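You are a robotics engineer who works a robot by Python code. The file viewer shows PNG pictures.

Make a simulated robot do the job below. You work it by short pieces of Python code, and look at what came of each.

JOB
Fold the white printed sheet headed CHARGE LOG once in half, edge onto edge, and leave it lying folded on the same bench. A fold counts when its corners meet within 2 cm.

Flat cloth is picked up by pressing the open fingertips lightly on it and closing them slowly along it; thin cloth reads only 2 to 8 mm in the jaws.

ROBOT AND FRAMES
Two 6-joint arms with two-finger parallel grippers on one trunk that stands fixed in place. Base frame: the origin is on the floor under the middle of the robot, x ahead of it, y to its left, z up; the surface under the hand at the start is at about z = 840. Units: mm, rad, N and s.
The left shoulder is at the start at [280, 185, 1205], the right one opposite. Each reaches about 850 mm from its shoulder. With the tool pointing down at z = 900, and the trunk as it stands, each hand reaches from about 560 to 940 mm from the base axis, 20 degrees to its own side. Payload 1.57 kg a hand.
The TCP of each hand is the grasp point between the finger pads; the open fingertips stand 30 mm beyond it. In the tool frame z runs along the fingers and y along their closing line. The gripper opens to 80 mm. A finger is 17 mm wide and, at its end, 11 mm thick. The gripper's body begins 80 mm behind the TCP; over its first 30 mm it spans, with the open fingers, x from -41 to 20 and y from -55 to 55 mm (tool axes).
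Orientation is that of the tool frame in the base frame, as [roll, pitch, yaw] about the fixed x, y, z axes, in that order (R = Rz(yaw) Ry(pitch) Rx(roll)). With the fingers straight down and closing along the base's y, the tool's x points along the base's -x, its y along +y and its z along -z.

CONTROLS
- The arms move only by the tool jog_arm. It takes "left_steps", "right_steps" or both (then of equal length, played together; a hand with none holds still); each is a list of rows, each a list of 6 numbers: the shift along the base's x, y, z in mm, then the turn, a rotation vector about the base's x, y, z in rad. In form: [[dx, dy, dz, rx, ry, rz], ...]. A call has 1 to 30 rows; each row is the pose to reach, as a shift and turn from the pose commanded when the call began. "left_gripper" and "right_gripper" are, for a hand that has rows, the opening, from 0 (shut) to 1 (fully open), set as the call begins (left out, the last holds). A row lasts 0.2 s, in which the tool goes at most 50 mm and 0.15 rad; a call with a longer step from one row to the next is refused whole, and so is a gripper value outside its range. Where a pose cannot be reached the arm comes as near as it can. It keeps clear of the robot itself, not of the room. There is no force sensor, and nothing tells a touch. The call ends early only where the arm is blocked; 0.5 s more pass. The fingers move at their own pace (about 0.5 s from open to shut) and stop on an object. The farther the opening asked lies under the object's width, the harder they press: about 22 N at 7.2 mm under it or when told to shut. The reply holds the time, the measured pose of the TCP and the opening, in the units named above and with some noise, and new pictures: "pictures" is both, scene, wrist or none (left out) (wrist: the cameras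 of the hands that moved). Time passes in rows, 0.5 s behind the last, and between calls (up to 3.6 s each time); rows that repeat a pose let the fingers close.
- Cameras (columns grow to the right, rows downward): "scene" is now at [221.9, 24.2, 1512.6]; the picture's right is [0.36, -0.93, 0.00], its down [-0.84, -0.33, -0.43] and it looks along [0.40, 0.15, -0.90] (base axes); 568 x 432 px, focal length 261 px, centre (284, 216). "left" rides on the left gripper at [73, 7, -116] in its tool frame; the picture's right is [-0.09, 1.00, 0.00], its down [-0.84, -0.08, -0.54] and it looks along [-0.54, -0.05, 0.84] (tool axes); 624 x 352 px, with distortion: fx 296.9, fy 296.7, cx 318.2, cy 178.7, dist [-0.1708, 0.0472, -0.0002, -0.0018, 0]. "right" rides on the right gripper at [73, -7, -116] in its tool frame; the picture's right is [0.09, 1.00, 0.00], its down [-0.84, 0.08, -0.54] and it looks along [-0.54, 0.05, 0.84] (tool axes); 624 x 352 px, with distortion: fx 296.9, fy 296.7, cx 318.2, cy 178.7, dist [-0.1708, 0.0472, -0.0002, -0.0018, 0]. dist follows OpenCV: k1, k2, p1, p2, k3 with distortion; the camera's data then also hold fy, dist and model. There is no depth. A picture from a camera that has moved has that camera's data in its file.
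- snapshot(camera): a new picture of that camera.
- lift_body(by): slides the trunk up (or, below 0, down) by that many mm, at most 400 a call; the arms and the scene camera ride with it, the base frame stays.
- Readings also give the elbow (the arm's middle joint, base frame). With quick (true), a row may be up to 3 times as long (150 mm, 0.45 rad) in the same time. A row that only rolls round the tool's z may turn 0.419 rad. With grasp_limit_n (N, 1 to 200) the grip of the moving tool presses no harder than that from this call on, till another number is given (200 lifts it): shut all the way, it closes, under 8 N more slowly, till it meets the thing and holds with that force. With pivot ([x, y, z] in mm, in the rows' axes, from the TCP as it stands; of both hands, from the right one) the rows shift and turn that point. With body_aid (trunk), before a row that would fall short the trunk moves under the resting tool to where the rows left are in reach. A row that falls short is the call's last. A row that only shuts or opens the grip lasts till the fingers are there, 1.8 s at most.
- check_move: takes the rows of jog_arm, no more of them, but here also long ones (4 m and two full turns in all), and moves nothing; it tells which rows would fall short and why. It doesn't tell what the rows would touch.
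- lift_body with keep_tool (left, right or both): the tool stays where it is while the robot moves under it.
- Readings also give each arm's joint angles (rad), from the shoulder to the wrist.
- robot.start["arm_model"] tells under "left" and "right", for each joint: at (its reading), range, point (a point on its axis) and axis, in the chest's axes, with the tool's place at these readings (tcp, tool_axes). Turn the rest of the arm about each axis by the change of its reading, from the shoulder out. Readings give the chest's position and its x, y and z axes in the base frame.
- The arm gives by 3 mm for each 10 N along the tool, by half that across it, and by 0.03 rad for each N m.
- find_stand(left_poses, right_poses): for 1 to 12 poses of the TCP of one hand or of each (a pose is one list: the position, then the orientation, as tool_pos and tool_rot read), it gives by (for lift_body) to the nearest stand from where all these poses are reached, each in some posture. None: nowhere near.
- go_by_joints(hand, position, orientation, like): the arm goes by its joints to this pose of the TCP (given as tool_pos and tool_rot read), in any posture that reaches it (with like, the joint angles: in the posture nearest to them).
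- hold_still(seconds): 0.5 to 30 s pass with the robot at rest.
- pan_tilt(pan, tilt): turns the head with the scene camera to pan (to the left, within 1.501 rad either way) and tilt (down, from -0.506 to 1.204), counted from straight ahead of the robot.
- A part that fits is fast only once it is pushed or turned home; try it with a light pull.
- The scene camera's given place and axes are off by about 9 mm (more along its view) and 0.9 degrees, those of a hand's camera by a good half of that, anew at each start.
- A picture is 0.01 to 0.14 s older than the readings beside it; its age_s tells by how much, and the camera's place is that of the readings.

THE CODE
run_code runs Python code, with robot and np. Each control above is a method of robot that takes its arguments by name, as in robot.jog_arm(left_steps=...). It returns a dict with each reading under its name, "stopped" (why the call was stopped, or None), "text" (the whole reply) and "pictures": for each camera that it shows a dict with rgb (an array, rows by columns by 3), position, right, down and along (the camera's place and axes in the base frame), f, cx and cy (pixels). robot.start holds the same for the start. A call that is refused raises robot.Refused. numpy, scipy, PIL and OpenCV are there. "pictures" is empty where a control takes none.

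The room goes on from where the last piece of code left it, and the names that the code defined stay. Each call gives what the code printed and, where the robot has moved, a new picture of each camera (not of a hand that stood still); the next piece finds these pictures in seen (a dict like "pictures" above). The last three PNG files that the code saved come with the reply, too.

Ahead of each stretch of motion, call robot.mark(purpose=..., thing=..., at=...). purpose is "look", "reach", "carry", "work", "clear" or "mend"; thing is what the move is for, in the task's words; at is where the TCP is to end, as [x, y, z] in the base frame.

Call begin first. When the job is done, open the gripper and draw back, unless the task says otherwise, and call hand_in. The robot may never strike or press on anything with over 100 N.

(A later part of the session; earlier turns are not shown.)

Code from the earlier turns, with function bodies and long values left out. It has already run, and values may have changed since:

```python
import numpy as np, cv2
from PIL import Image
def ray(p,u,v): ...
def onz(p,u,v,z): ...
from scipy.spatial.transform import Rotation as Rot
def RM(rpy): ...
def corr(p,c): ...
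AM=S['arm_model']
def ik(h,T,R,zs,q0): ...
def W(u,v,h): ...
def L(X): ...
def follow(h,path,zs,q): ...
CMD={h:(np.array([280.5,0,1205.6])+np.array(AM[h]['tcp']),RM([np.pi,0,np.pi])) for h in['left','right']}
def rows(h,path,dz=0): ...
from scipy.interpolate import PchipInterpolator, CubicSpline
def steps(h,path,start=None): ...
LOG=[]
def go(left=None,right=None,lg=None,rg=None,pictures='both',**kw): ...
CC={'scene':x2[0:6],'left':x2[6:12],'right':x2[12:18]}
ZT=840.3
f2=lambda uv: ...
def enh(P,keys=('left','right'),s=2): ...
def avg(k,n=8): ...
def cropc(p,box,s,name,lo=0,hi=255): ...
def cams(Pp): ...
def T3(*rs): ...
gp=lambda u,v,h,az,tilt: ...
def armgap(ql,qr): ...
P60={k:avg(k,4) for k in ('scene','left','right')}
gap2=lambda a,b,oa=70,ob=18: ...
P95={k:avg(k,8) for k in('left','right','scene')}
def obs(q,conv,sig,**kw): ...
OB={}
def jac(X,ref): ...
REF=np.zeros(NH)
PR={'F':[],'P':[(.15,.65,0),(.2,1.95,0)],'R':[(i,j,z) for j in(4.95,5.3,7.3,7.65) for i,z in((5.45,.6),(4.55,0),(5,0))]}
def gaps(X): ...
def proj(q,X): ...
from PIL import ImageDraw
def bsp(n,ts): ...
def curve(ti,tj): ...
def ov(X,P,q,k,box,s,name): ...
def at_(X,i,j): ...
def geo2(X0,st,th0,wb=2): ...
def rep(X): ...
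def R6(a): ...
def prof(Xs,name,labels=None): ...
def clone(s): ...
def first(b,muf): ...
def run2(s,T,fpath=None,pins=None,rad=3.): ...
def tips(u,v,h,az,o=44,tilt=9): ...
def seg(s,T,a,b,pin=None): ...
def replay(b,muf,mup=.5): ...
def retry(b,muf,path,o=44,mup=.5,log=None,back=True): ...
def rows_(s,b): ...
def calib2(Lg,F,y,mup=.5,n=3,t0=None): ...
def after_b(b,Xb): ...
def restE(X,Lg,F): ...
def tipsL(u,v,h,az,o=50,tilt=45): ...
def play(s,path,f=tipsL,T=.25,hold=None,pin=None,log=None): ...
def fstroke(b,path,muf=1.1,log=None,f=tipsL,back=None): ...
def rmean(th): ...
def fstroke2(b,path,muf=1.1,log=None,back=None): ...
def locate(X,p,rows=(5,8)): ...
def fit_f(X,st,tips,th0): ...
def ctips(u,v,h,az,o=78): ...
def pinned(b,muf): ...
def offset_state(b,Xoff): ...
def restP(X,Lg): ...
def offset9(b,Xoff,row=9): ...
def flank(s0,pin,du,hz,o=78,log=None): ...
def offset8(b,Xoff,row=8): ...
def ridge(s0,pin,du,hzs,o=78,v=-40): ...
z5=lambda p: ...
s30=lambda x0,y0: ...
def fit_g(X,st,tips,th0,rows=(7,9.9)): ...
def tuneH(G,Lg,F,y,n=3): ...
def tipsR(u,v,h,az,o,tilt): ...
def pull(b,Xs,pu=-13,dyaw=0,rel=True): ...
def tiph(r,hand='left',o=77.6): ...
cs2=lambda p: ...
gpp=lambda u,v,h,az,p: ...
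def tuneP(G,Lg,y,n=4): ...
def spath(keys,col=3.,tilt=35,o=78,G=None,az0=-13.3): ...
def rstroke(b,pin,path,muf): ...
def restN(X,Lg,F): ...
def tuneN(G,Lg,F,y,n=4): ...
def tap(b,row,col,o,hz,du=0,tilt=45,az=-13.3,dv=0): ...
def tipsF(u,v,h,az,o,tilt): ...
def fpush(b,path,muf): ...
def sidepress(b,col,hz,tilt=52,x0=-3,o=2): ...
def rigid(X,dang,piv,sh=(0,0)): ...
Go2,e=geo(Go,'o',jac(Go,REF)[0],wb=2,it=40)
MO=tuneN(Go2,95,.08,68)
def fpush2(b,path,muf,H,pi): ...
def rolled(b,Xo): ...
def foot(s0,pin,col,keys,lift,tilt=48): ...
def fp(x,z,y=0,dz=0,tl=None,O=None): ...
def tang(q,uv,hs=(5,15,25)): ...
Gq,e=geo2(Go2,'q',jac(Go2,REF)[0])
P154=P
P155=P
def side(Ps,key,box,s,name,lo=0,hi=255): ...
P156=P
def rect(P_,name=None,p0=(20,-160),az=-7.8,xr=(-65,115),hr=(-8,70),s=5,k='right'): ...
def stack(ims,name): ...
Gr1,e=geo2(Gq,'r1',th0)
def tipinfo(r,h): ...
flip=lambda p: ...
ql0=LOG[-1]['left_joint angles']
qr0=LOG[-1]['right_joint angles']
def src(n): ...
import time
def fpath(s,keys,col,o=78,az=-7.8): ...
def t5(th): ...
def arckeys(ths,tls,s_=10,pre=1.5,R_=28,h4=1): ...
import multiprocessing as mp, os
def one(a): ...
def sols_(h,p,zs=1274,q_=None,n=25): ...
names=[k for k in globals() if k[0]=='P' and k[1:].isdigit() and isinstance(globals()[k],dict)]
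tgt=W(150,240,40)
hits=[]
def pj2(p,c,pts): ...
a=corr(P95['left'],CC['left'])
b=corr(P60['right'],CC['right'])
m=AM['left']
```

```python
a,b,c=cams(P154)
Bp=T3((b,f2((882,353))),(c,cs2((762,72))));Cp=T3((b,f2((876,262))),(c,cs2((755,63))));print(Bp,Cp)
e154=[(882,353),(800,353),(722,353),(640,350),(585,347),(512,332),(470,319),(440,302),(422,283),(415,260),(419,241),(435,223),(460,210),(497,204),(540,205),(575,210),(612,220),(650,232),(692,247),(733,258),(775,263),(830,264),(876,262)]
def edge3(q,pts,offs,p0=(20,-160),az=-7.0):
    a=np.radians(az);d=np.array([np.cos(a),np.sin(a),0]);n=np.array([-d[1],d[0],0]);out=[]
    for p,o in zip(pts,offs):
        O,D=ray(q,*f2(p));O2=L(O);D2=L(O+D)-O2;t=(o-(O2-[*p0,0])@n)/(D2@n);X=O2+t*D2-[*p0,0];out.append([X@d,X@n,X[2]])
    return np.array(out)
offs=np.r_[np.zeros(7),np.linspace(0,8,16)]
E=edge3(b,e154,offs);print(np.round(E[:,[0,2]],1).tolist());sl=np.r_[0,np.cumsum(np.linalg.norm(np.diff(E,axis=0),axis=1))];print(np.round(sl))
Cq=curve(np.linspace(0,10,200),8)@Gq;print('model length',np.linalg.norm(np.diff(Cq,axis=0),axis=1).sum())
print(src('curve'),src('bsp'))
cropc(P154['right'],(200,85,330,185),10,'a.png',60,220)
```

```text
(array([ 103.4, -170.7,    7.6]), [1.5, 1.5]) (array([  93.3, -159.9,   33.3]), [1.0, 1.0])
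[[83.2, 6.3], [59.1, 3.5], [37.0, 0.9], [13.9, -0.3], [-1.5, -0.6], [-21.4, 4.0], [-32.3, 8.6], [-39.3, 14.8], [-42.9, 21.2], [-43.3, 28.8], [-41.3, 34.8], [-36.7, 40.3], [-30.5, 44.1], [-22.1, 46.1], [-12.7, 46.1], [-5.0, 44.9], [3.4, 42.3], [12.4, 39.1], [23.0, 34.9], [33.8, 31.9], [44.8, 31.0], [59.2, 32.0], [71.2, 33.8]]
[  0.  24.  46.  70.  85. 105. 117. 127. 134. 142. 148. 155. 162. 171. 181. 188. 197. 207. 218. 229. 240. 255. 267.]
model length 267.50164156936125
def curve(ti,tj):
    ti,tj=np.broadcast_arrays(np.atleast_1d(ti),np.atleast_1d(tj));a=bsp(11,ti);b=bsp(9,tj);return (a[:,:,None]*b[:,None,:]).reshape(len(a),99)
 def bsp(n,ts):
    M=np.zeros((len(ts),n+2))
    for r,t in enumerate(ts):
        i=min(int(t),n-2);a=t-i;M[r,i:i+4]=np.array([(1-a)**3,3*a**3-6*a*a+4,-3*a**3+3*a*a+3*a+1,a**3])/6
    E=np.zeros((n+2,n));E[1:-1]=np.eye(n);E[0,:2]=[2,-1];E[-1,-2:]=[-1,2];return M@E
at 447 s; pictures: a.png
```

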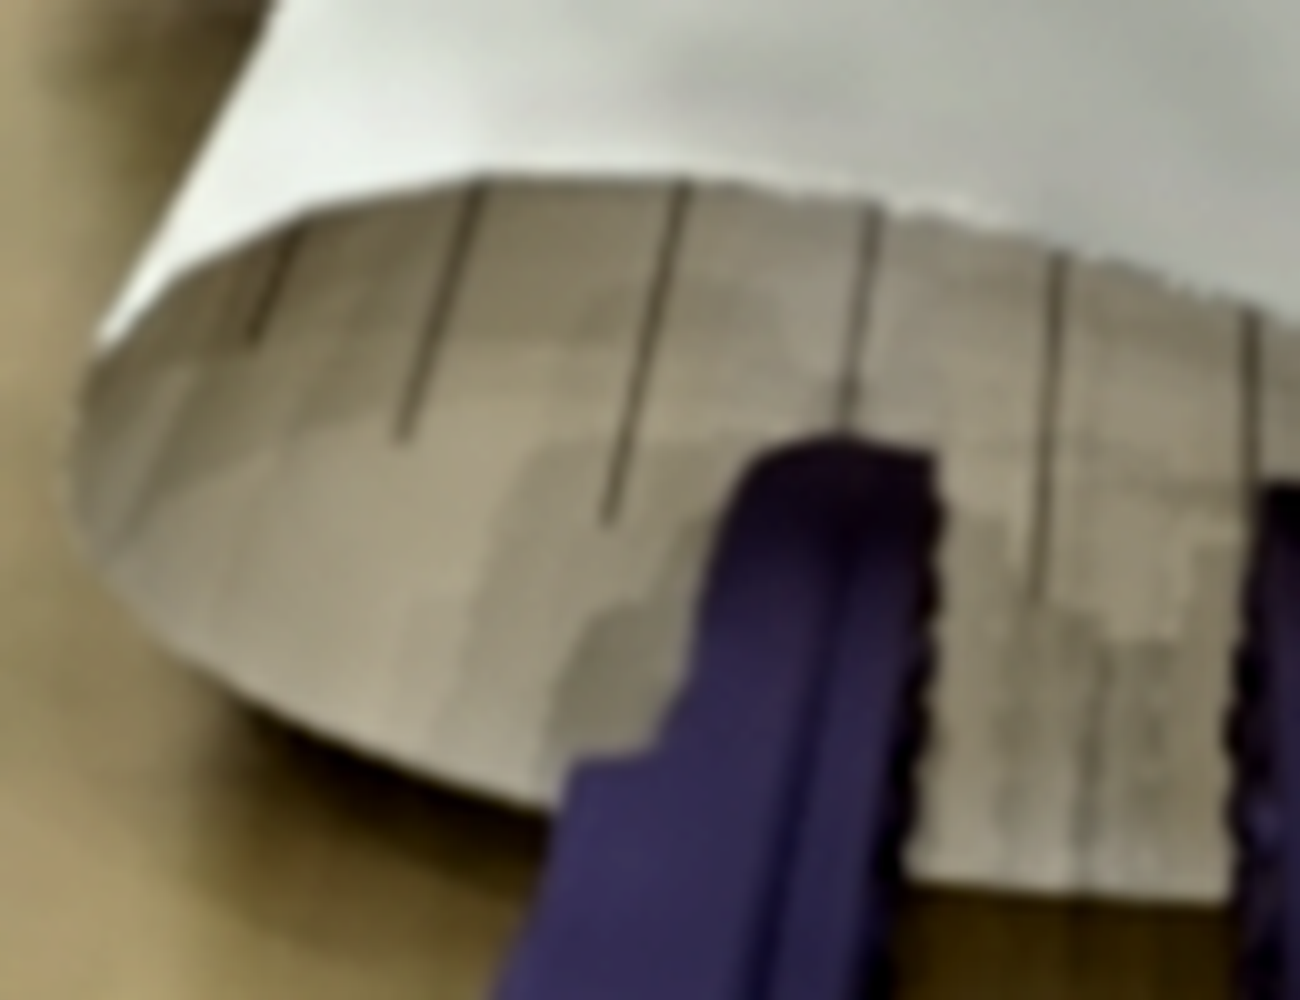

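```python
print(np.abs(MO.SW-MO.SWs).max(), (MO.SW>1e-9).sum(1).max(), (MO.SWs>1e-9).sum(1).max())
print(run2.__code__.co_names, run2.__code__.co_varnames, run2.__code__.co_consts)
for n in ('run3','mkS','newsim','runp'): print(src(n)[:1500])
import linecache
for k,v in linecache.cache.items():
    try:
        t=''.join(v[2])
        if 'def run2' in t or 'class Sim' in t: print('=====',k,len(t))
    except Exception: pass
print(run2.__code__.co_filename)
import glob;print(glob.glob('*'))
```

```text
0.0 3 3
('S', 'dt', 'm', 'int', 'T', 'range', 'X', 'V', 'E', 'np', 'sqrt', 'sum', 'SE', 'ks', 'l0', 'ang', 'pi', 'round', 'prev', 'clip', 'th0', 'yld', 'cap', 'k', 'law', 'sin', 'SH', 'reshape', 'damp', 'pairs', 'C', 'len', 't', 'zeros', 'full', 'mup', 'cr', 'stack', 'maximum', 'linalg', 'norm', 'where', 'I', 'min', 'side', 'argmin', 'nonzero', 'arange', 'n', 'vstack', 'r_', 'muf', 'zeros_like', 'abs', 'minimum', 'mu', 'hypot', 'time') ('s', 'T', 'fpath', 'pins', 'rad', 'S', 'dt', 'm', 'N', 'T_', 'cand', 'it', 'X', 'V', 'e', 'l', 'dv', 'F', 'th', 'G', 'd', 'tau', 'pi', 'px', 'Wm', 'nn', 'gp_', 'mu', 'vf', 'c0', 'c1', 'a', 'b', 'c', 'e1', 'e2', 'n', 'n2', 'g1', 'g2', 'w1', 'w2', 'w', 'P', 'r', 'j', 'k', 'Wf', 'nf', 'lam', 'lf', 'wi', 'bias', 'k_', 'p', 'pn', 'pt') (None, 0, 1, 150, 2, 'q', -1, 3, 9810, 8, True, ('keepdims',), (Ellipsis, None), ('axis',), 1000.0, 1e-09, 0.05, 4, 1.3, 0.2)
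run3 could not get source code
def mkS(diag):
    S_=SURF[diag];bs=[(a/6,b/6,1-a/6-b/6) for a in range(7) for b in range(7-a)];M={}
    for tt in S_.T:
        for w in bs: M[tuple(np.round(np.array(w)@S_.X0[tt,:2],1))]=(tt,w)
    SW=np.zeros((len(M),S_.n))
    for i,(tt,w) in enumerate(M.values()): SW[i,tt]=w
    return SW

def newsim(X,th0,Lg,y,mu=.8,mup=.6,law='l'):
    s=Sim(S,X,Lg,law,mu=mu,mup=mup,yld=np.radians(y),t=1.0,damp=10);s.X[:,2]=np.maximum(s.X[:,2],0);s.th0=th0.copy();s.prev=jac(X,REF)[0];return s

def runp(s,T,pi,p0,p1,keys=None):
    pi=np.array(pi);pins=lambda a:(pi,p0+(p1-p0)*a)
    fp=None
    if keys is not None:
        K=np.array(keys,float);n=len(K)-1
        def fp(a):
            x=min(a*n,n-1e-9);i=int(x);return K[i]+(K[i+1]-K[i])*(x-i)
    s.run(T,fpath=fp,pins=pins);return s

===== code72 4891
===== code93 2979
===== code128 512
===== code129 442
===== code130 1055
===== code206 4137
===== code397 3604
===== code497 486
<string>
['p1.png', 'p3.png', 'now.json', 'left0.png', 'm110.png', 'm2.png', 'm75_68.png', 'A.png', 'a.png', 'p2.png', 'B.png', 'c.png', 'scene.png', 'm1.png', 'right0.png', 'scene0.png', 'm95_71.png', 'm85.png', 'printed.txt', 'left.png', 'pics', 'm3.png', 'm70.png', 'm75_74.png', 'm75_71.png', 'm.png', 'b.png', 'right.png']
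at 447 s; pictures: none, as the robot has not moved
```

```python
t_=''.join(linecache.cache['code397'][2]);t_=t_[:t_.index('Sim.side=4')].replace('def run2','def run4')
i0=t_.index("                a,b,c=X[T_[:,0]]");i1=t_.index("            if len(k):\n                Wm=np.vstack")
t_=t_[:i0]+"""                Pq=(BI@X.reshape(11,27)).reshape(-1,9,3);Pq=np.einsum('jb,abk->ajk',BJ,Pq).reshape(-1,3)
                r,j=cKDTree(Pq).query(c0,distance_upper_bound=rad+2.5);k=np.nonzero(np.isfinite(r))[0];ii,jj=np.divmod(j[k],len(BJ))
                Wf=(BI[ii][:,:,None]*BJ[jj][:,None,:]).reshape(len(k),99)
                nf=np.cross((DI[ii][:,:,None]*BJ[jj][:,None,:]).reshape(len(k),99)@X,(BI[ii][:,:,None]*DJ[jj][:,None,:]).reshape(len(k),99)@X);nf/=np.linalg.norm(nf,axis=1)[:,None]+1e-9
                nf*=np.sign((nf*(Wf@X-c0[k])).sum(1))[:,None]
"""+t_[i1:]
t_=t_.replace('it%8==0:\n                Pq','it%12==0:\n                Pq')
from scipy.spatial import cKDTree
ti_=np.arange(3.5,9.5,.05);tj_=np.arange(0,8.001,.08);BI=bsp(11,ti_);BJ=bsp(9,tj_);DI=(bsp(11,ti_+.01)-bsp(11,ti_-.01));DJ=(bsp(9,np.minimum(tj_+.01,8))-bsp(9,np.maximum(tj_-.01,0)))
exec(t_)
def tipsP(p,o=78,sides=(-1,1)):
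    T,R=p
    g=[[x,sg*(o/2+5.5),z] for sg in sides for x,z in[(0,27),(5.5,27)]+[(-5.5,zz) for zz in(27,24,21,18,15,12,9,5,0,-6)]]
    return np.array([L(T+R@np.array(x)) for x in g])
def playP(s,poses,pin,T=.18,run=None,extra=None,log=None):
    run=run or run4
    for a,c in zip(poses,poses[1:]):
        A,B=tipsP(a),tipsP(c)
        if extra is not None: A=np.vstack([A,extra]);B=np.vstack([B,extra])
        run(s,T,lambda x:A+(B-A)*x,None if pin is None else (lambda x:pin))
        if log is not None: log.append(s.X.copy())
    return s
def mpose(r,h): return (np.array(r[h+'_tool_pos'])-[0,0,1.4],RM(r[h+'_tool_rot']))
def thetas(X):
    G=X.reshape(11,9,3);dv=G[5]-G[4];d=G[0]-G[3];d[:,2]=0;d/=np.linalg.norm(d,axis=1)[:,None];return np.round(np.degrees(np.arctan2(dv[:,2],-(dv*d).sum(1)))[::2]).astype(int)
real=[mpose(r_,'left') for r_ in LOG[-4:]]
for muf in(.7,1.2,2.):
    t0=time.time();s=clone(MO);s.muf=muf;pi=np.array([35]);p0=s.X[pi].copy();p1=p0*[1,1,0];run2(s,.2,None,lambda x:(pi,p0+(p1-p0)*x));lg=[s.X.copy()]
    playP(s,real,(pi,p1),T=.3,log=lg);print('mu',muf,round(time.time()-t0))
    for X in lg: print('  ',gaps(X),'A',np.round(X[0]),'th',thetas(X),'h5',np.round(X[45:54:2,2]))
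print('fit',gaps(Gr1),thetas(Gr1),np.round(Gr1[45:54:2,2]))
```

```text
mu 0.7 6
   D-A [-20.   4.  -3.] 21  C-B [-9.  8. 16.] 20 hmax 44 A [130.  42.   4.] th [ 3 11 20 29 44] h5 [ 5.  8. 11. 14. 19.]
   D-A [-21.   7.  -4.] 22  C-B [-5. 10.  8.] 14 hmax 43 A [135.  40.   4.] th [ 5 13 23 33 49] h5 [ 7.  9. 12. 15. 21.]
   D-A [-20.  10.  -2.] 22  C-B [ 2. 11.  8.] 14 hmax 46 A [140.  37.   2.] th [12 21 33 45 62] h5 [19. 20. 21. 22. 25.]
   D-A [-18.  12.  -1.] 22  C-B [ 5. 11.  9.] 15 hmax 49 A [162.  22.   1.] th [15 24 37 50 67] h5 [23. 25. 26. 27. 29.]
mu 1.2 6
   D-A [-20.   4.  -3.] 21  C-B [-9.  8. 16.] 20 hmax 44 A [130.  42.   4.] th [ 3 11 20 29 44] h5 [ 5.  8. 11. 14. 19.]
   D-A [-20.   7.  -4.] 22  C-B [-5. 10.  8.] 14 hmax 43 A [135.  40.   4.] th [ 5 13 23 33 49] h5 [ 7.  9. 12. 15. 21.]
   D-A [-20.  10.  -2.] 22  C-B [ 3. 11.  8.] 14 hmax 46 A [139.  37.   2.] th [11 21 33 47 64] h5 [17. 19. 21. 23. 25.]
   D-A [-18.  12.  -1.] 22  C-B [ 5. 11.  9.] 15 hmax 49 A [162.  22.   1.] th [15 24 37 50 67] h5 [23. 25. 26. 27. 29.]
mu 2.0 7
   D-A [-20.   4.  -3.] 21  C-B [-9.  8. 16.] 20 hmax 44 A [130.  42.   4.] th [ 3 11 20 29 44] h5 [ 5.  8. 11. 14. 19.]
   D-A [-20.   7.  -4.] 22  C-B [-5. 10.  8.] 14 hmax 43 A [134.  40.   4.] th [ 5 13 23 33 49] h5 [ 7.  9. 12. 15. 21.]
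   D-A [-19.  10.  -3.] 22  C-B [ 3. 11.  8.] 14 hmax 46 A [139.  37.   3.] th [12 22 34 48 65] h5 [17. 19. 21. 23. 25.]
   D-A [-18.  11.   0.] 21  C-B [ 7. 10.  6.] 14 hmax 48 A [159.  23.   0.] th [20 28 41 54 72] h5 [31. 31. 30. 29. 29.]
fit D-A [-19.  13.  -7.] 24  C-B [ 4. 15. 13.] 21 hmax 55 [ 6 28 45 57 74] [13. 19. 24. 29. 35.]
at 447 s; pictures: none, as the robot has not moved
```

```python
def replayP(muf,pi,dx=0,run=None,b=None):
    s=clone(b or MO);s.X[:,0]+=dx;s.muf=muf;pi=np.array(pi);p0=s.X[pi].copy();p1=p0*[1,1,0];run2(s,.2,None,lambda x:(pi,p0+(p1-p0)*x));lg=[s.X.copy()]
    playP(s,real,(pi,p1),T=.3,log=lg,run=run);print('mu',muf,pi,dx)
    for X in lg[1:]: print('  ',gaps(X),'A',np.round(X[0]),'th',thetas(X),'h5',np.round(X[45:54:2,2]))
    return s
for muf in(.2,.35,.5):
    replayP(muf,[35]);replayP(muf,[35],dx=3)
a,b,c=cams(P155);print('155 C',T3((b,f2((884,224))),(c,cs2((748,55)))),'B',np.round(L(onz(b,*f2((882,358)),ZT+6.5)),1))
a,b,c=cams(P156);print('156 C',T3((b,f2((878,294))),(c,cs2((752,67)))),'B',np.round(L(onz(b,*f2((882,362)),ZT+6.5)),1))
```

```text
mu 0.2 [35] 0
   D-A [-21.   8.  -4.] 23  C-B [-5. 10.  8.] 14 hmax 43 A [135.  40.   4.] th [ 4 13 23 33 48] h5 [ 7.  9. 12. 15. 21.]
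   D-A [-20.   9.  -3.] 22  C-B [-2. 11.  9.] 14 hmax 45 A [141.  36.   3.] th [ 8 16 28 40 56] h5 [12. 14. 17. 19. 23.]
   D-A [-20.   9.  -5.] 22  C-B [-7. 10.  9.] 15 hmax 43 A [156.  26.   5.] th [ 1  9 18 27 43] h5 [ 3.  5.  9. 13. 19.]
mu 0.2 [35] 3
   D-A [-21.   5.  -4.] 22  C-B [-9.  8. 16.] 20 hmax 44 A [134.  42.   4.] th [ 4 11 20 29 44] h5 [ 5.  7. 10. 14. 19.]
   D-A [-21.   7.  -3.] 22  C-B [-5. 10. 10.] 15 hmax 44 A [138.  40.   3.] th [ 6 14 24 35 50] h5 [10. 12. 14. 16. 21.]
   D-A [-20.   8.  -4.] 22  C-B [-6. 10.  9.] 15 hmax 44 A [155.  29.   4.] th [ 4 12 21 31 46] h5 [ 7.  9. 12. 15. 20.]
mu 0.35 [35] 0
   D-A [-21.   8.  -4.] 22  C-B [-5. 10.  8.] 14 hmax 43 A [135.  40.   4.] th [ 5 13 23 33 48] h5 [ 7.  9. 12. 15. 21.]
   D-A [-20.   9.  -2.] 22  C-B [ 1. 11.  8.] 14 hmax 46 A [141.  37.   2.] th [11 20 32 44 61] h5 [18. 19. 21. 22. 24.]
   D-A [-19.  12.  -2.] 23  C-B [ 3. 11.  9.] 14 hmax 46 A [161.  23.   2.] th [11 20 33 45 62] h5 [18. 19. 21. 22. 25.]
mu 0.35 [35] 3
   D-A [-21.   5.  -4.] 22  C-B [-9.  8. 16.] 20 hmax 44 A [134.  42.   4.] th [ 4 12 20 29 44] h5 [ 6.  8. 11. 14. 19.]
   D-A [-21.   7.  -3.] 22  C-B [-4. 10.  9.] 14 hmax 45 A [139.  40.   3.] th [ 8 16 26 37 52] h5 [12. 14. 16. 18. 22.]
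   D-A [-19.  11.  -2.] 22  C-B [ 3. 11.  9.] 15 hmax 46 A [156.  28.   2.] th [11 20 33 46 63] h5 [18. 20. 21. 23. 25.]
mu 0.5 [35] 0
   D-A [-21.   8.  -4.] 22  C-B [-5. 10.  8.] 14 hmax 43 A [135.  40.   4.] th [ 5 13 23 33 49] h5 [ 7.  9. 12. 15. 21.]
   D-A [-20.   9.  -2.] 22  C-B [ 1. 11.  8.] 13 hmax 46 A [140.  37.   2.] th [12 20 32 45 62] h5 [18. 20. 21. 22. 25.]
   D-A [-18.  12.  -1.] 22  C-B [ 5. 11.  9.] 15 hmax 49 A [162.  22.   1.] th [15 24 37 50 67] h5 [23. 24. 26. 27. 29.]
mu 0.5 [35] 3
   D-A [-21.   5.  -4.] 22  C-B [-9.  9. 16.] 20 hmax 44 A [134.  42.   4.] th [ 4 12 20 30 44] h5 [ 6.  8. 11. 14. 19.]
   D-A [-20.   7.  -3.] 21  C-B [-4.  9.  9.] 13 hmax 45 A [139.  40.   3.] th [ 9 17 27 38 53] h5 [13. 15. 17. 18. 22.]
   D-A [-19.  11.  -2.] 22  C-B [ 4. 11.  8.] 14 hmax 47 A [156.  28.   2.] th [13 23 35 48 65] h5 [20. 22. 23. 24. 27.]
155 C (array([  92.8, -155.8,   42.2]), [0.0, 0.0]) B [ 102.3 -172.2    6.5]
156 C (array([  97.8, -161.8,   24.8]), [0.5, 0.5]) B [ 103.3 -171.8    6.5]
at 447 s; pictures: none, as the robot has not moved
```

```python
def frameS(X,col):
    d=(X[0:9]-X[27:36]).mean(0)[:2];az=np.degrees(np.arctan2(d[1],d[0]));return at_(X,4,col)[:2],az
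def fpx(O,az,x,z,tl,dz=0):
    a=np.radians(az);d=np.array([np.cos(a),np.sin(a)]);t=np.radians(tl);p=O+d*(x+6-8.5*np.cos(t));return gp(p[0],p[1],z+8.5*np.sin(t),az+dz,tl)
def pinobs(X,xc,depth,tilt=68):
    O,az=frameS(X,0);a=np.radians(az);d=np.array([np.cos(a),np.sin(a)]);n=np.array([-d[1],d[0]]);out=[]
    for s_ in np.arange(3,depth+8,4):
        for dx in(-8,0,8): out.append([*(O+d*(xc+dx)+n*(s_-depth)),1+15.8-3+s_/np.tan(np.radians(tilt))])
    return np.array(out)
def simM(a):
    keys,col,muf,dx,pi,xc,mode=a
    s=clone(MO);s.muf=muf;pi=np.array(pi);p0=s.X[pi].copy();p1=p0*[1,1,0];run2(s,.2,None,lambda x:(pi,p0+(p1-p0)*x))
    O,az=frameS(s.X,col);sh=dx-(7 if mode=='p' else 0);run=run2 if mode=='p' else run4
    k=[(keys[0][0]-8,)+tuple(keys[0][1:])]+list(keys);ps=[fpx(O,az,kk[0]+sh,*kk[1:]) for kk in k];lg=[]
    ex=None
    if xc:
        ex=pinobs(s.X,xc,27);lo=ex-[0,0,12];run(s,.12,lambda x:lo+(ex-lo)*x,lambda x:(pi,p1))
    playP(s,ps,(pi,p1),T=.16,run=run,extra=ex,log=lg);te=s.prev.copy();Xe=s.X.copy()
    x,z,tl=keys[-1][:3];playP(s,[ps[-1],fpx(O,az,x+sh-18,z+8,tl),fpx(O,az,x+sh-55,z+10,tl)],(pi,p1),T=.14,run=run,extra=ex);run2(s,.5)
    return dict(X=s.X,Xe=Xe,te=te,lg=lg,th0=s.th0)
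def pm(args):
    with mp.get_context('fork').Pool(2) as p: return p.map(simM,args)
KA=[(-22,3,10),(-19,8,10),(-13,13,12),(-5,16,16),(4,17,22),(11,15,27),(16,12,30)]
KB=[(-24,3,22),(-20,8,22),(-14,13,22),(-6,16,24),(3,17,26),(10,15,28),(15,12,30)]
args=[(K_,3,mu_,0,[28],35,'s') for K_ in(KA,KB) for mu_ in(.5,1.)]
t0=time.time()
try: R_=pm(args)
except Exception as e: print('pool',e);R_=[simM(a) for a in args]
for a,r_ in zip(args,R_):
    print(a[1:],a[0][0]);
    for X in r_['lg']: print('    ',thetas(X),np.round(X[36:45:2,2]).astype(int),gaps(X),np.round(X[8,:2]))
    print(t5(r_['te']));print('final',gaps(r_['X']))
print(time.time()-t0)
prof([R_[1]['lg'][i] for i in(0,2,4,6)]+[R_[1]['X']],'a.png')
```

```text
pool Can't pickle <function simM at 0x7fd0e99eade0>: attribute lookup simM on __main__ failed
(3, 0.5, 0, [28], 35, 's') (-22, 3, 10)
     [ 8 15 19 25 38] [2 0 1 0 0] D-A [-17.   2.  17.] 24  C-B [-14.   7.  34.] 37 hmax 48 [ 101. -169.]
     [19 24 26 31 42] [3 1 1 0 0] D-A [-14.   0.   7.] 15  C-B [-10.   5.  19.] 22 hmax 45 [ 101. -169.]
     [44 45 43 44 54] [2 0 1 1 0] D-A [-8. -1.  1.] 8  C-B [-4.  2.  2.] 5 hmax 45 [ 102. -170.]
     [69 67 62 59 65] [1 0 1 2 2] D-A [ 2. -4. -7.] 9  C-B [ 2. -0.  2.] 3 hmax 47 [ 106. -168.]
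     [97 91 83 76 78] [1 0 2 3 5] D-A [18. -8.  1.] 20  C-B [10. -5.  2.] 11 hmax 49 [ 112. -166.]
     [119 109  94  83  80] [2 0 1 4 7] D-A [ 31. -18.  -2.] 36  C-B [ 10. -11.   3.] 15 hmax 52 [ 122. -162.]
     [133 125 105  92  86] [5 0 0 3 7] D-A [ 37. -18.  -2.] 42  C-B [ 15. -11.   3.] 19 hmax 49 [ 127. -160.]
r3   13    6    0    1    3    3    7   13 
r4  133  137  125  112  102   92   81   74 
r5   27   32   52   66   76   93   81   71 
r6   28   10    5    2  -10   -3   25   45 
final D-A [-11.  -1.   0.] 11  C-B [-7.  2. 10.] 13 hmax 44
(3, 1.0, 0, [28], 35, 's') (-22, 3, 10)
     [ 7 14 19 26 39] [2 0 0 0 0] D-A [-17.   3.  18.] 25  C-B [-13.   8.  34.] 37 hmax 48 [ 101. -169.]
     [19 24 26 31 43] [3 1 1 0 0] D-A [-15.   2.   7.] 16  C-B [-9.  6. 17.] 20 hmax 44 [ 101. -169.]
     [44 45 43 44 54] [1 0 1 1 0] D-A [-8. -1.  0.] 8  C-B [-4.  3.  1.] 5 hmax 45 [ 102. -170.]
     [69 67 62 59 65] [1 0 1 2 3] D-A [ 2. -4. -6.] 7  C-B [ 2. -0.  2.] 3 hmax 47 [ 106. -168.]
     [97 91 83 76 78] [1 0 2 3 5] D-A [18. -8.  1.] 19  C-B [10. -4.  2.] 11 hmax 49 [ 112. -166.]
     [118 110  95  84  80] [2 0 0 3 7] D-A [ 31. -18.  -1.] 36  C-B [ 11. -10.   5.] 15 hmax 50 [ 120. -163.]
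     [131 127 110  98  93] [5 0 0 2 5] D-A [ 37. -15.  -2.] 40  C-B [19. -9.  4.] 21 hmax 46 [ 123. -162.]
r3   14    7    0    2    2    0    4   10 
r4  131  137  127  117  110  100   90   83 
r5   30   31   49   62   71   87   76   67 
r6   27    9    4    1  -11   -5   21   41 
final D-A [-10.  -1.   0.] 10  C-B [-6.  2. 10.] 12 hmax 45
(3, 0.5, 0, [28], 35, 's') (-24, 3, 22)
     [ 9 16 19 25 38] [2 0 0 0 0] D-A [-17.   2.  17.] 24  C-B [-14.   7.  34.] 37 hmax 48 [ 101. -169.]
     [23 28 29 32 44] [3 0 1 0 0] D-A [-12.  -0.   4.] 13  C-B [-9.  4. 16.] 19 hmax 44 [ 101. -169.]
     [45 45 43 44 54] [1 0 1 1 0] D-A [-6. -2.  1.] 7  C-B [-4.  2.  3.] 5 hmax 45 [ 102. -170.]
     [69 67 62 60 65] [1 0 1 2 3] D-A [ 3. -4. -4.] 7  C-B [ 3. -1.  3.] 4 hmax 47 [ 106. -168.]
     [94 90 82 77 79] [1 0 1 3 5] D-A [17. -7.  2.] 18  C-B [11. -3.  2.] 12 hmax 48 [ 110. -167.]
     [116 108  94  83  80] [1 0 1 3 6] D-A [ 31. -16.  -4.] 35  C-B [11. -9.  3.] 15 hmax 49 [ 120. -163.]
     [129 125 109  97  93] [4 0 0 2 5] D-A [ 37. -15.  -2.] 40  C-B [19. -9.  4.] 21 hmax 46 [ 122. -162.]
r3   13    6    0    1    2    0    4   10 
r4  130  134  124  115  108  100   90   83 
r5   32   33   51   64   73   89   77   68 
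r6   29   13    6    2  -11   -5   22   42 
final D-A [-11.  -1.   0.] 11  C-B [-6.  3. 10.] 12 hmax 45
(3, 1.0, 0, [28], 35, 's') (-24, 3, 22)
     [ 7 15 19 26 39] [2 0 0 0 0] D-A [-17.   3.  18.] 25  C-B [-13.   8.  34.] 37 hmax 48 [ 101. -169.]
     [23 27 28 33 45] [2 0 1 0 0] D-A [-13.   1.   5.] 14  C-B [-8.  5. 15.] 18 hmax 44 [ 101. -170.]
     [44 45 43 44 55] [1 0 1 2 1] D-A [-7. -1.  1.] 7  C-B [-4.  2.  3.] 5 hmax 45 [ 102. -170.]
     [69 67 63 60 66] [1 0 1 2 3] D-A [ 3. -4. -4.] 7  C-B [ 3. -0.  3.] 5 hmax 48 [ 105. -168.]
     [94 90 82 77 79] [0 0 1 3 5] D-A [17. -6.  1.] 18  C-B [11. -3.  3.] 12 hmax 49 [ 110. -167.]
     [116 108  93  82  79] [1 0 0 2 5] D-A [ 31. -16.  -4.] 35  C-B [11. -9.  4.] 15 hmax 48 [ 119. -163.]
     [128 125 110  98  94] [4 0 0 2 5] D-A [ 36. -15.  -2.] 39  C-B [20. -8.  4.] 22 hmax 46 [ 121. -163.]
r3   13    7    0    1    2    0    4   10 
r4  128  134  125  115  110  100   91   84 
r5   32   32   50   62   72   87   76   67 
r6   30   13    7    2  -11   -5   21   41 
final D-A [-11.  -1.   0.] 11  C-B [-6.  3. 10.] 12 hmax 45
55.96535086631775
at 447 s; pictures: a.png
```

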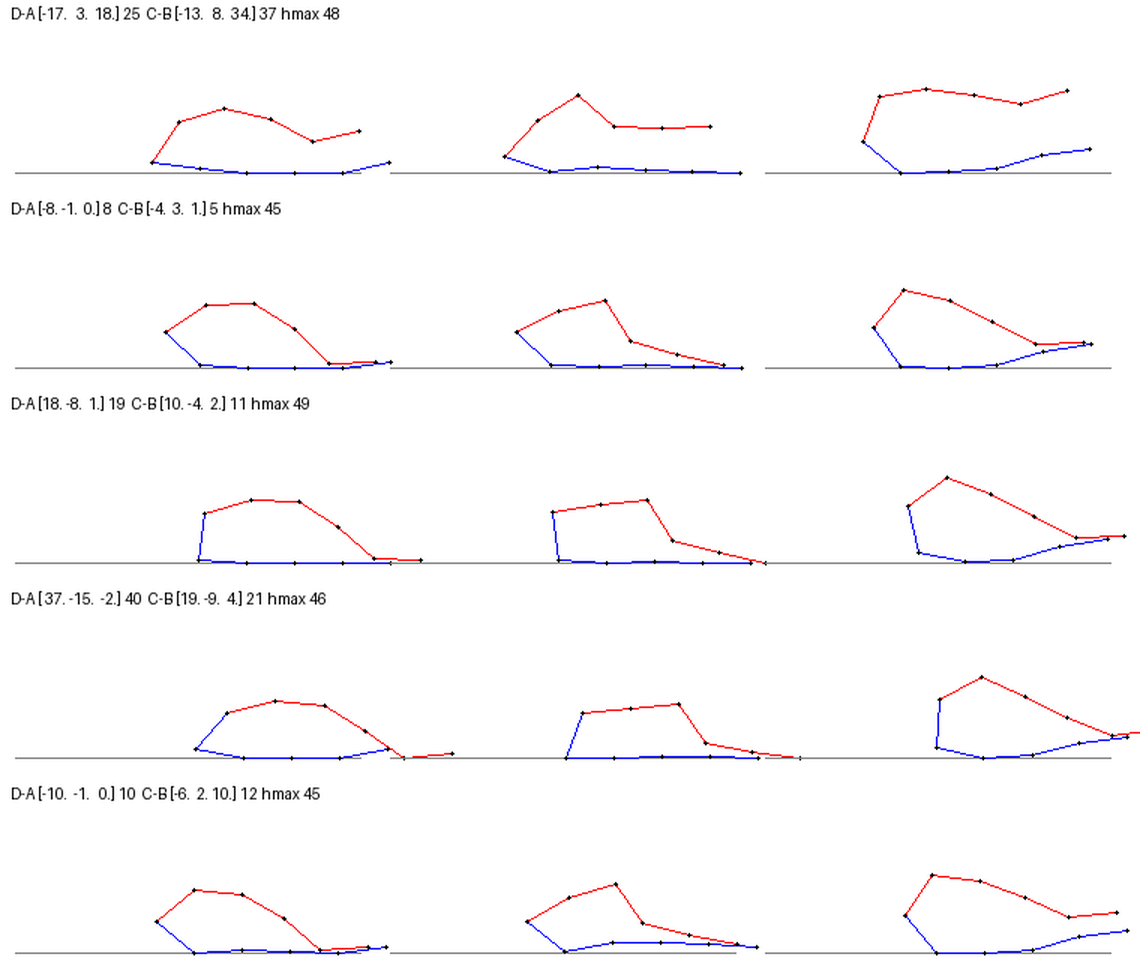

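```python
def timed(h,keys,rowsAt,N,start=None):
    # keys reached at given rows; pchip in between; holds after the last
    ks=[start or CMD[h]]+list(keys);ts=np.r_[0,rowsAt].astype(float)
    Pp=np.array([k[0] for k in ks]);Rs=Rot.from_matrix([k[1] for k in ks]);R0=Rs[len(ks)//2]
    cp=PchipInterpolator(ts,Pp);rv=PchipInterpolator(ts,(Rs*R0.inv()).as_rotvec())
    return [(cp(min(i,ts[-1])),(Rot.from_rotvec(rv(min(i,ts[-1])))*R0).as_matrix()) for i in range(1,N+1)]
N=24
pl=timed('left',[fp(-12,13,tl=23),fp(-28,11,tl=22),gp(-45,-25,48,-4,28),gp(-20,38,78,30,38),gp(45,72,62,72,48)],[2,5,9,16,24],N)
pr=timed('right',[CMD['right'],gp(28,-150.5,6.4,-97.8,68),gp(34,-185,6.3,-93,65),gp(34,-186.5,12.5,-93,65),gp(33,-208,20,-93,62),gp(29,-232,42,-90,55)],[6,7,15,17,20,24],N)
print(steps('left',pl),steps('right',pr))
fl=follow('left',pl,1274,ql0);fr_=follow('right',pr,1274,qr0)
for i in range(0,N,2): print(i+1,np.round(fl[i][0],2),round(fl[i][1],1),np.round(fr_[i][0],2),round(fr_[i][1],1),round(armgap(fl[i][0],fr_[i][0])),round(gap2(pl[i],pr[i],78,16)))
print(robot.check_move(left_steps=rows('left',pl),right_steps=rows('right',pr))['text'][:400])
```

```text
(np.float64(14.280496379155117), 0.10864490753413095) (np.float64(9.267566298972337), 0.04137958385167235)
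1 [-0.02  1.13  0.    1.94  0.57  0.48  0.09] 0.0 [-0.1   1.94  0.    0.42  0.94  1.63  0.66] 0.0 300 54
3 [-0.05  1.13  0.    1.99  0.65  0.41  0.04] 0.0 [-0.1   1.94  0.    0.42  0.94  1.63  0.66] 0.0 298 56
5 [-0.07  1.12  0.    2.03  0.72  0.38 -0.01] 0.0 [-0.1   1.94  0.    0.42  0.94  1.63  0.66] 0.0 298 60
7 [-0.07  1.09  0.    2.06  0.73  0.42 -0.01] 0.0 [-0.1   1.93  0.    0.43  0.94  1.63  0.66] 0.0 301 73
9 [-0.05  1.06  0.    2.09  0.73  0.49 -0.  ] 0.0 [-0.1   2.02  0.    0.23  0.93  1.69  0.74] 0.8 303 94
11 [ 0.03  1.04  0.    2.14  0.8   0.52 -0.05] 0.0 [-0.09  2.    0.    0.23  0.9   1.69  0.74] 6.9 327 116
13 [ 0.18  1.02  0.    2.2   0.89  0.54 -0.11] 0.0 [-0.09  1.98  0.    0.23  0.87  1.69  0.73] 13.2 369 144
15 [ 0.35  1.02  0.    2.24  0.97  0.57 -0.16] 0.0 [-0.08  1.98  0.    0.23  0.85  1.69  0.73] 16.3 369 170
17 [ 0.49  1.04  0.    2.26  1.06  0.59 -0.23] 0.0 [-0.08  1.97  0.    0.23  0.85  1.7   0.74] 14.8 369 182
19 [ 0.62  1.07  0.    2.27  1.15  0.63 -0.28] 0.0 [-0.07  1.95  0.    0.23  0.82  1.7   0.74] 14.8 369 206
21 [ 0.74  1.11  0.    2.26  1.23  0.67 -0.33] 0.0 [-0.05  1.92  0.    0.23  0.78  1.7   0.74] 12.8 370 233
23 [ 0.85  1.16  0.    2.24  1.33  0.72 -0.36] 0.0 [-0.05  1.88  0.    0.23  0.73  1.71  0.74] 9.4 370 256
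right hand would fall short: row 10, 11, 12, 13, 14, 15, 16, 17, 18, 19, 20, 21, 22, 23, 24 (row 10: the arm is stretched; short by 6.0 mm and 0.017 rad; the last pose is in reach with the trunk moved by -50.0 mm; with body_aid the robot looks for a place from which the rows are in reach)
at 447 s; pictures: scene
```

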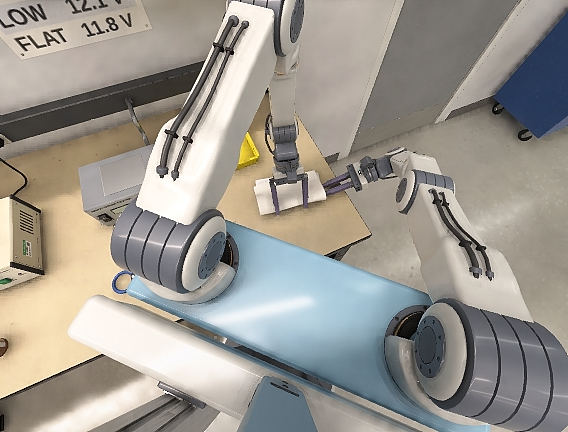

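```python
for pos in((30,-185,6),(30,-208,20),(26,-230,42)):
    for az in(-95,-99,-104):
        print(pos,az,[(tl,np.round(ik('right',*gp(*pos,az,tl),1274,qr0)[0][3],2),round(ik('right',*gp(*pos,az,tl),1274,qr0)[1])) for tl in(65,60,55,50,45,40)])
```

```text
(30, -185, 6) -95 [(65, np.float64(0.23), 11), (60, np.float64(0.23), 1), (55, np.float64(0.64), 0), (50, np.float64(0.82), 0), (45, np.float64(0.96), 0), (40, np.float64(1.07), 0)]
(30, -185, 6) -99 [(65, np.float64(0.23), 3), (60, np.float64(0.58), 0), (55, np.float64(0.79), 0), (50, np.float64(0.93), 0), (45, np.float64(1.04), 0), (40, np.float64(1.14), 0)]
(30, -185, 6) -104 [(65, np.float64(0.59), 0), (60, np.float64(0.79), 0), (55, np.float64(0.93), 0), (50, np.float64(1.04), 0), (45, np.float64(1.14), 0), (40, np.float64(1.22), 0)]
(30, -208, 20) -95 [(65, np.float64(0.23), 15), (60, np.float64(0.23), 5), (55, np.float64(0.52), 0), (50, np.float64(0.75), 0), (45, np.float64(0.9), 0), (40, np.float64(1.02), 0)]
(30, -208, 20) -99 [(65, np.float64(0.23), 7), (60, np.float64(0.44), 0), (55, np.float64(0.7), 0), (50, np.float64(0.86), 0), (45, np.float64(0.99), 0), (40, np.float64(1.09), 0)]
(30, -208, 20) -104 [(65, np.float64(0.46), 0), (60, np.float64(0.71), 0), (55, np.float64(0.87), 0), (50, np.float64(0.99), 0), (45, np.float64(1.09), 0), (40, np.float64(1.18), 0)]
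(26, -230, 42) -95 [(65, np.float64(0.23), 15), (60, np.float64(0.23), 6), (55, np.float64(0.5), 0), (50, np.float64(0.74), 0), (45, np.float64(0.89), 0), (40, np.float64(1.01), 0)]
(26, -230, 42) -99 [(65, np.float64(0.23), 8), (60, np.float64(0.42), 0), (55, np.float64(0.69), 0), (50, np.float64(0.85), 0), (45, np.float64(0.98), 0), (40, np.float64(1.09), 0)]
(26, -230, 42) -104 [(65, np.float64(0.45), 0), (60, np.float64(0.7), 0), (55, np.float64(0.86), 0), (50, np.float64(0.98), 0), (45, np.float64(1.08), 0), (40, np.float64(1.17), 0)]
at 447 s; pictures: none, as the robot has not moved
```

```python
pr=timed('right',[CMD['right'],gp(28,-150.5,6.3,-97.8,67),gp(32,-185,5.9,-96,55),gp(32,-186.5,12.5,-96,54.5),gp(31,-207,21,-96,53),gp(24,-228,46,-90,47)],[6,7,15,17,20,24],N)
print(steps('left',pl),steps('right',pr))
fr_=follow('right',pr,1274,qr0);print([round(f[0][3],2) for f in fr_],max(f[1] for f in fr_))
robot.mark(purpose='carry',thing='CHARGE LOG sheet (drawn aside to make room for the left hand)',at=[float(x) for x in pr[14][0]])
r=go(left=pl,right=pr,pictures=None)
P={k:avg(k,10) for k in ('scene','left','right')}
P159=P
enh(P);cropc(P['scene'],(240,165,340,250),10,'scene.png')
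```

```text
(np.float64(14.280496379155117), 0.10864490753413095) (np.float64(9.6168065144843), 0.05230703769086716)
[np.float64(0.42), np.float64(0.42), np.float64(0.42), np.float64(0.42), np.float64(0.42), np.float64(0.42), np.float64(0.51), np.float64(0.56), np.float64(0.6), np.float64(0.62), np.float64(0.63), np.float64(0.64), np.float64(0.64), np.float64(0.65), np.float64(0.66), np.float64(0.68), np.float64(0.71), np.float64(0.71), np.float64(0.68), np.float64(0.67), np.float64(0.69), np.float64(0.7), np.float64(0.72), np.float64(0.74)] 8.146731935323891e-12
t 452.8 stopped None chest [280.7, -0.8, 1273.7]
left tip [44.27 65.7  61.28] err [ 1.32 -0.62 -0.77] rot err mrad [-0.57  5.52 -4.22] open 77.6 q [0.887, 1.194, 0.0, 2.225, 1.377, 0.749, -0.363]
right tip [  24.05 -222.27   44.38] err [-0.15 -0.3  -1.66] rot err mrad [ 1.7  -5.85 -3.62] open 16.2 q [-0.087, 1.59, 0.0, 0.737, 0.625, 1.429, 0.613]
at 453 s; pictures: scene, right, left, left.png, right.png, scene.png
```

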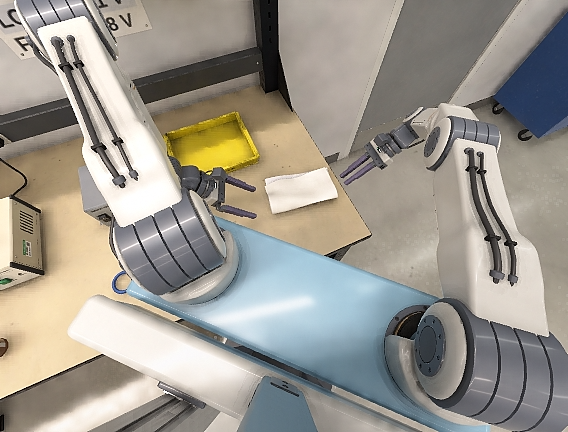

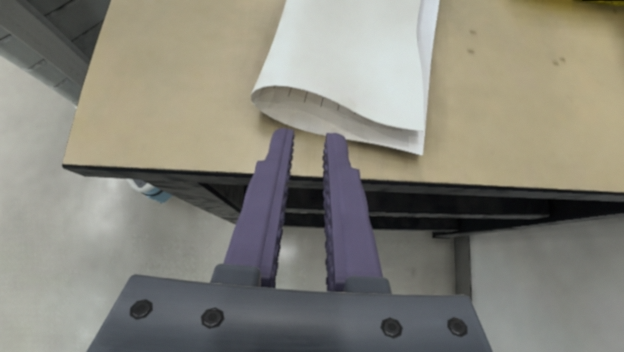

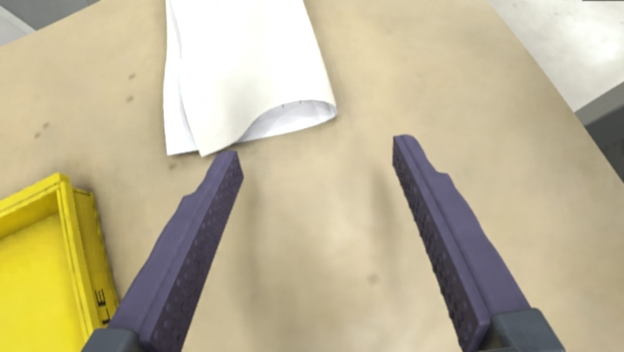

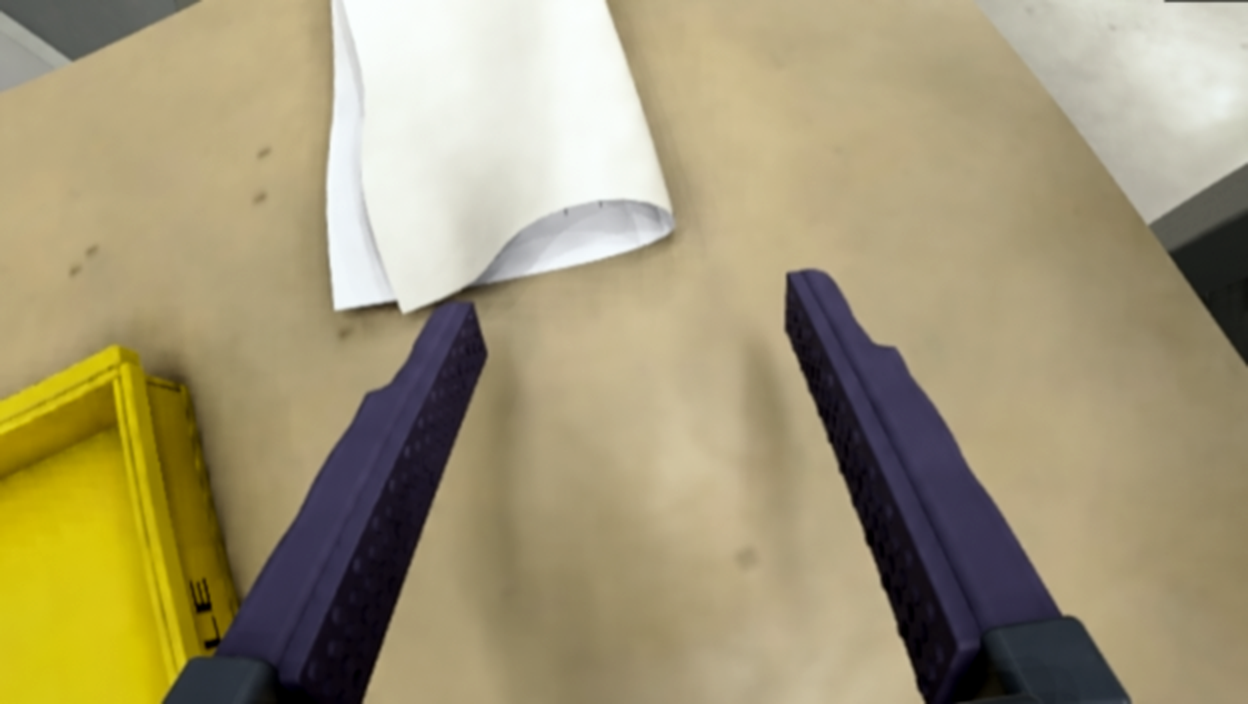

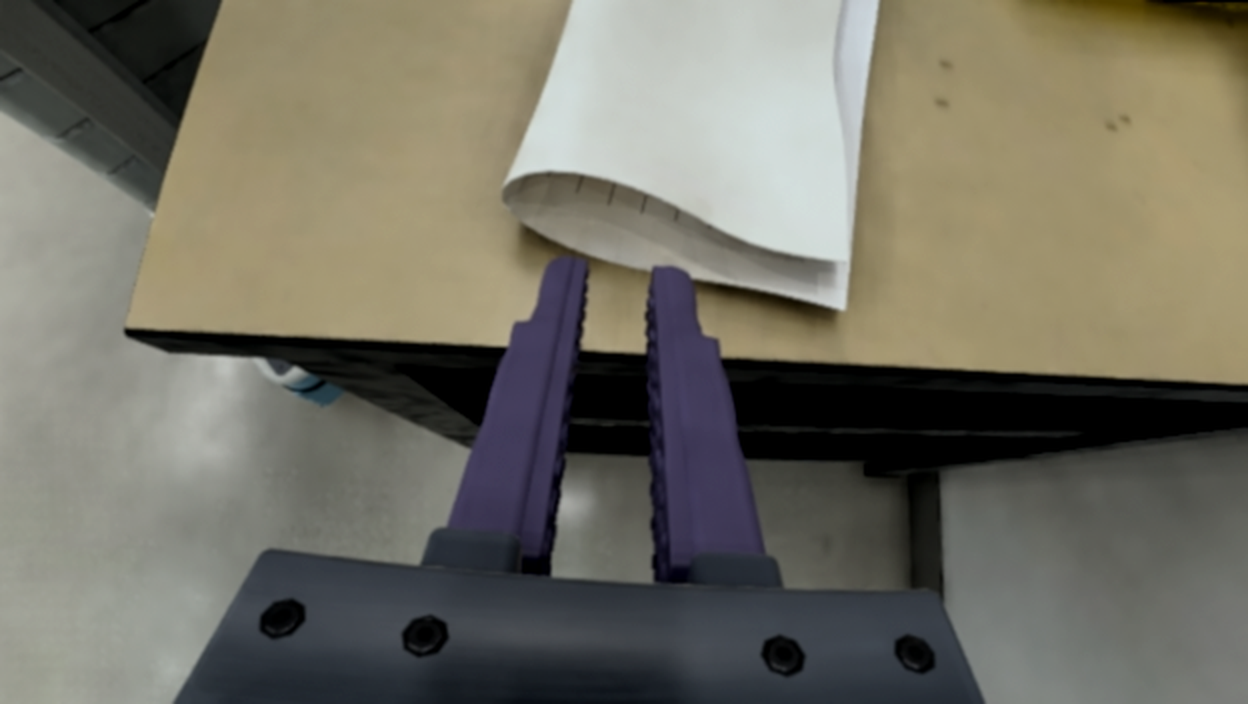

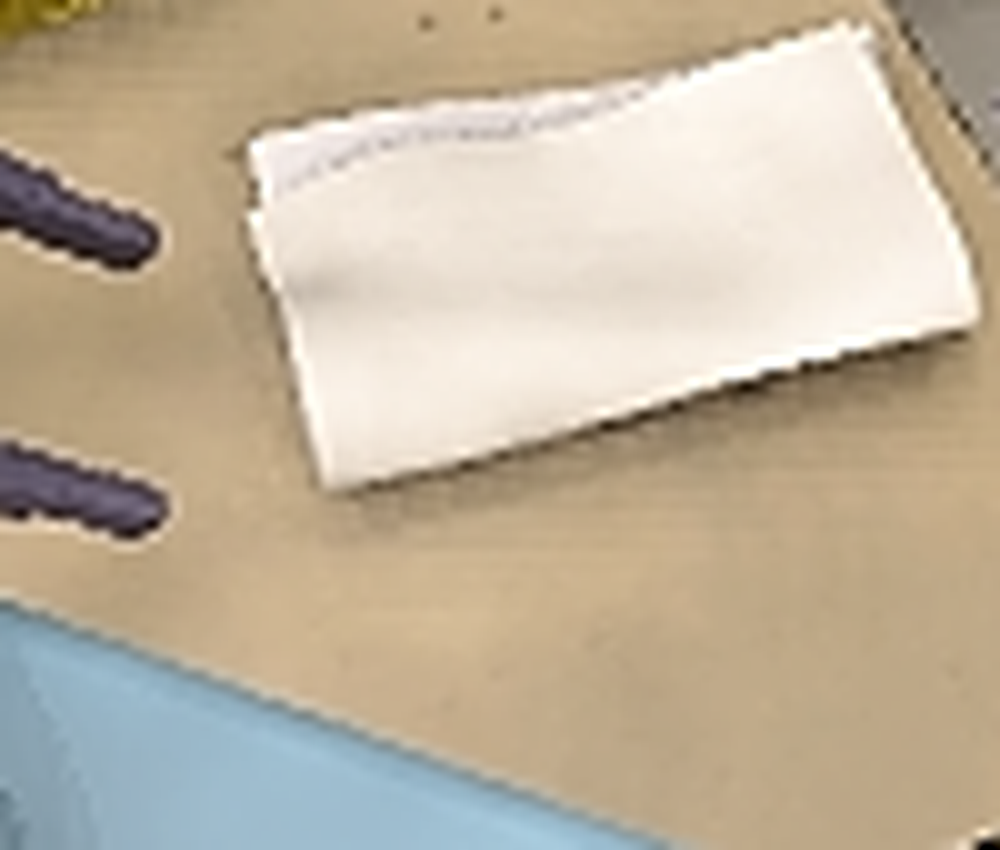

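```python
ql,qr,qs=cams(P159)
print('A',T3((ql,f2((335,309))),(qs,cs2((248,143)))),'D',T3((ql,f2((403,313))),(qs,cs2((250,215)))),'B',T3((qr,f2((846,310))),(qs,cs2((876,35)))),'C',T3((qr,f2((848,261))),(qs,cs2((848,22)))))
OB['s']=obs(ql,f2,1.2,A=(335,309),D=(403,313),bl=[(365,305),(500,281),(560,269),(620,254),(660,238)],tl=[(435,301),(470,285),(495,258),(520,231),(560,211),(600,200),(640,202),(665,210)],tf=[(385,270),(366,205),(362,150),(364,95),(355,45),(342,5)],bf=[(330,250),(327,190),(331,130),(334,70),(332,10)],fo=[(660,165),(640,100),(620,45),(607,5)])+\
 obs(qr,f2,1.2,B=(846,310),C=(848,261),br=[(790,297),(720,283),(630,266),(560,243),(525,223)],tr=[(515,180),(548,171),(600,178),(650,195),(700,222),(750,243),(800,257)],tf=[(846,200),(841,130),(833,70),(840,20)],bf=[(853,220),(861,130),(870,70),(878,10)],fo=[(520,150),(545,85),(570,5)])+\
 obs(qs,cs2,1.5,A=(248,143),D=(250,215),C=(848,22),B=(876,35),fo=[(400,476),(500,452),(600,424),(700,393),(800,362),(900,340)],tf=[(300,180),(400,143),(500,133),(600,108)],bf=[(330,120),(450,100),(560,92)],tl=[(285,320),(310,430)],tr=[(905,130),(945,205)])
PR['s']=[]
def rig2(X,a,b):
    # move X so that its A,B lie at a,b
    d0=X[0,:2]-X[8,:2];d1=np.array(a)-b;an=np.arctan2(d1[1],d1[0])-np.arctan2(d0[1],d0[0]);M=np.array([[np.cos(an),-np.sin(an)],[np.sin(an),np.cos(an)]])
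    Y=X.copy();Y[:,:2]=(X[:,:2]-(X[0,:2]+X[8,:2])/2)@M.T+(np.array(a)+b)/2;return Y
Aa=T3((ql,f2((335,309))),(qs,cs2((248,143))))[0];Bb=T3((qr,f2((846,310))),(qs,cs2((876,35))))[0]
Gs,e=geo2(rig2(Go2,Aa[:2],Bb[:2]),'s',jac(Go2,REF)[0]);rep(Gs);print(e,frameS(Gs,0),frameS(Gs,3))
ov(Gs,P159,qr,'right',(220,0,460,180),4,'a.png');ov(Gs,P159,qs,'scene',(255,160,345,220),10,'b.png');ov(Gs,P159,ql,'left',(140,0,360,180),5,'c.png')
```

```text
A (array([141.4,   0.9,  11. ]), [0.3, 0.3]) D (array([119.7,   8.9,   1.9]), [0.4, 0.4]) B (array([ 103.3, -211.6,   12.5]), [1.4, 1.4]) C (array([ 100.8, -198.6,   26.6]), [0.8, 0.8])
D-A [-24.  10.  -4.] 26  C-B [-3. 12. 14.] 19 hmax 50
r2    0    3   -1    2    2    2    7   16 |d  -4  -2  11  -3  -3   2   2  -3 |c  -4 -10   1   0  -3   2   2
r3    8    3   -5   -2    2    4    7   10 |d  -9  -2   1   2   5   7   2   2 |c   1  -1  -2  -4  -5  -2  -1
r4   31   32   32   32   31   29   32   37 |d   0   1   2   4   5   6   9  10 |c   0  -1  -2  -3  -3  -5  -6
r5   91   96   99  102  105  113   92   77 |d   8   8   8   9  18 -22 -11  -9 |c  -5  -5  -5  -6 -14  16   9
r6   38   29   24   17    2    8   35   53 |d  -5   1  -1  -3 -13  28  17  16 |c   4   0   2   9 -20 -12 -11
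r7   52   74   75   79   88   69   52   33 |d  33   1   1   1  -2  -7 -11 -25 |c -22  -2  -2   0   4   6   9
r8   -5  -48  -54  -47  -39  -35  -34   -9 |d -62  -7  11   9  -1 -10  13  15 |c  26   4  -9  -8  -1   5 -18
r9    8    6   -5  -13   -3    2   -8  -30 |d  -9  -5  -2  14  -4  -1 -16  -6 |c  28  16  -1 -19  -5  15   5
[[141, 1, 11], [115, 6, 4], [87, 11, 1], [60, 16, 0], [32, 21, 1], [8, 26, 14], [21, 24, 39], [48, 21, 48], [71, 18, 34], [90, 16, 13], [117, 11, 7]]
[[132, -52, 16], [104, -47, 12], [77, -42, 8], [50, -37, 5], [23, -32, 3], [-2, -28, 16], [16, -30, 38], [42, -32, 48], [58, -33, 26], [86, -36, 25], [114, -39, 24]]
[[123, -104, 8], [96, -100, 6], [68, -95, 5], [41, -90, 5], [13, -85, 4], [-10, -81, 19], [12, -83, 37], [37, -85, 48], [53, -87, 25], [80, -89, 18], [108, -91, 13]]
[[114, -158, 8], [87, -153, 5], [59, -148, 2], [32, -143, 1], [4, -138, 4], [-17, -135, 22], [5, -135, 41], [31, -139, 48], [49, -141, 27], [77, -143, 23], [105, -145, 19]]
[[104, -211, 12], [77, -205, 9], [50, -201, 1], [23, -196, 0], [-4, -192, 5], [-21, -188, 28], [-5, -187, 50], [23, -191, 46], [48, -194, 35], [73, -196, 22], [101, -198, 26]]
0.6207939129093952 (array([32.27, 21.18]), np.float64(-10.022426113604078)) (array([ 17.9 , -58.65]), np.float64(-10.022426113604078))
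at 453 s; pictures: a.png, b.png, c.png
```

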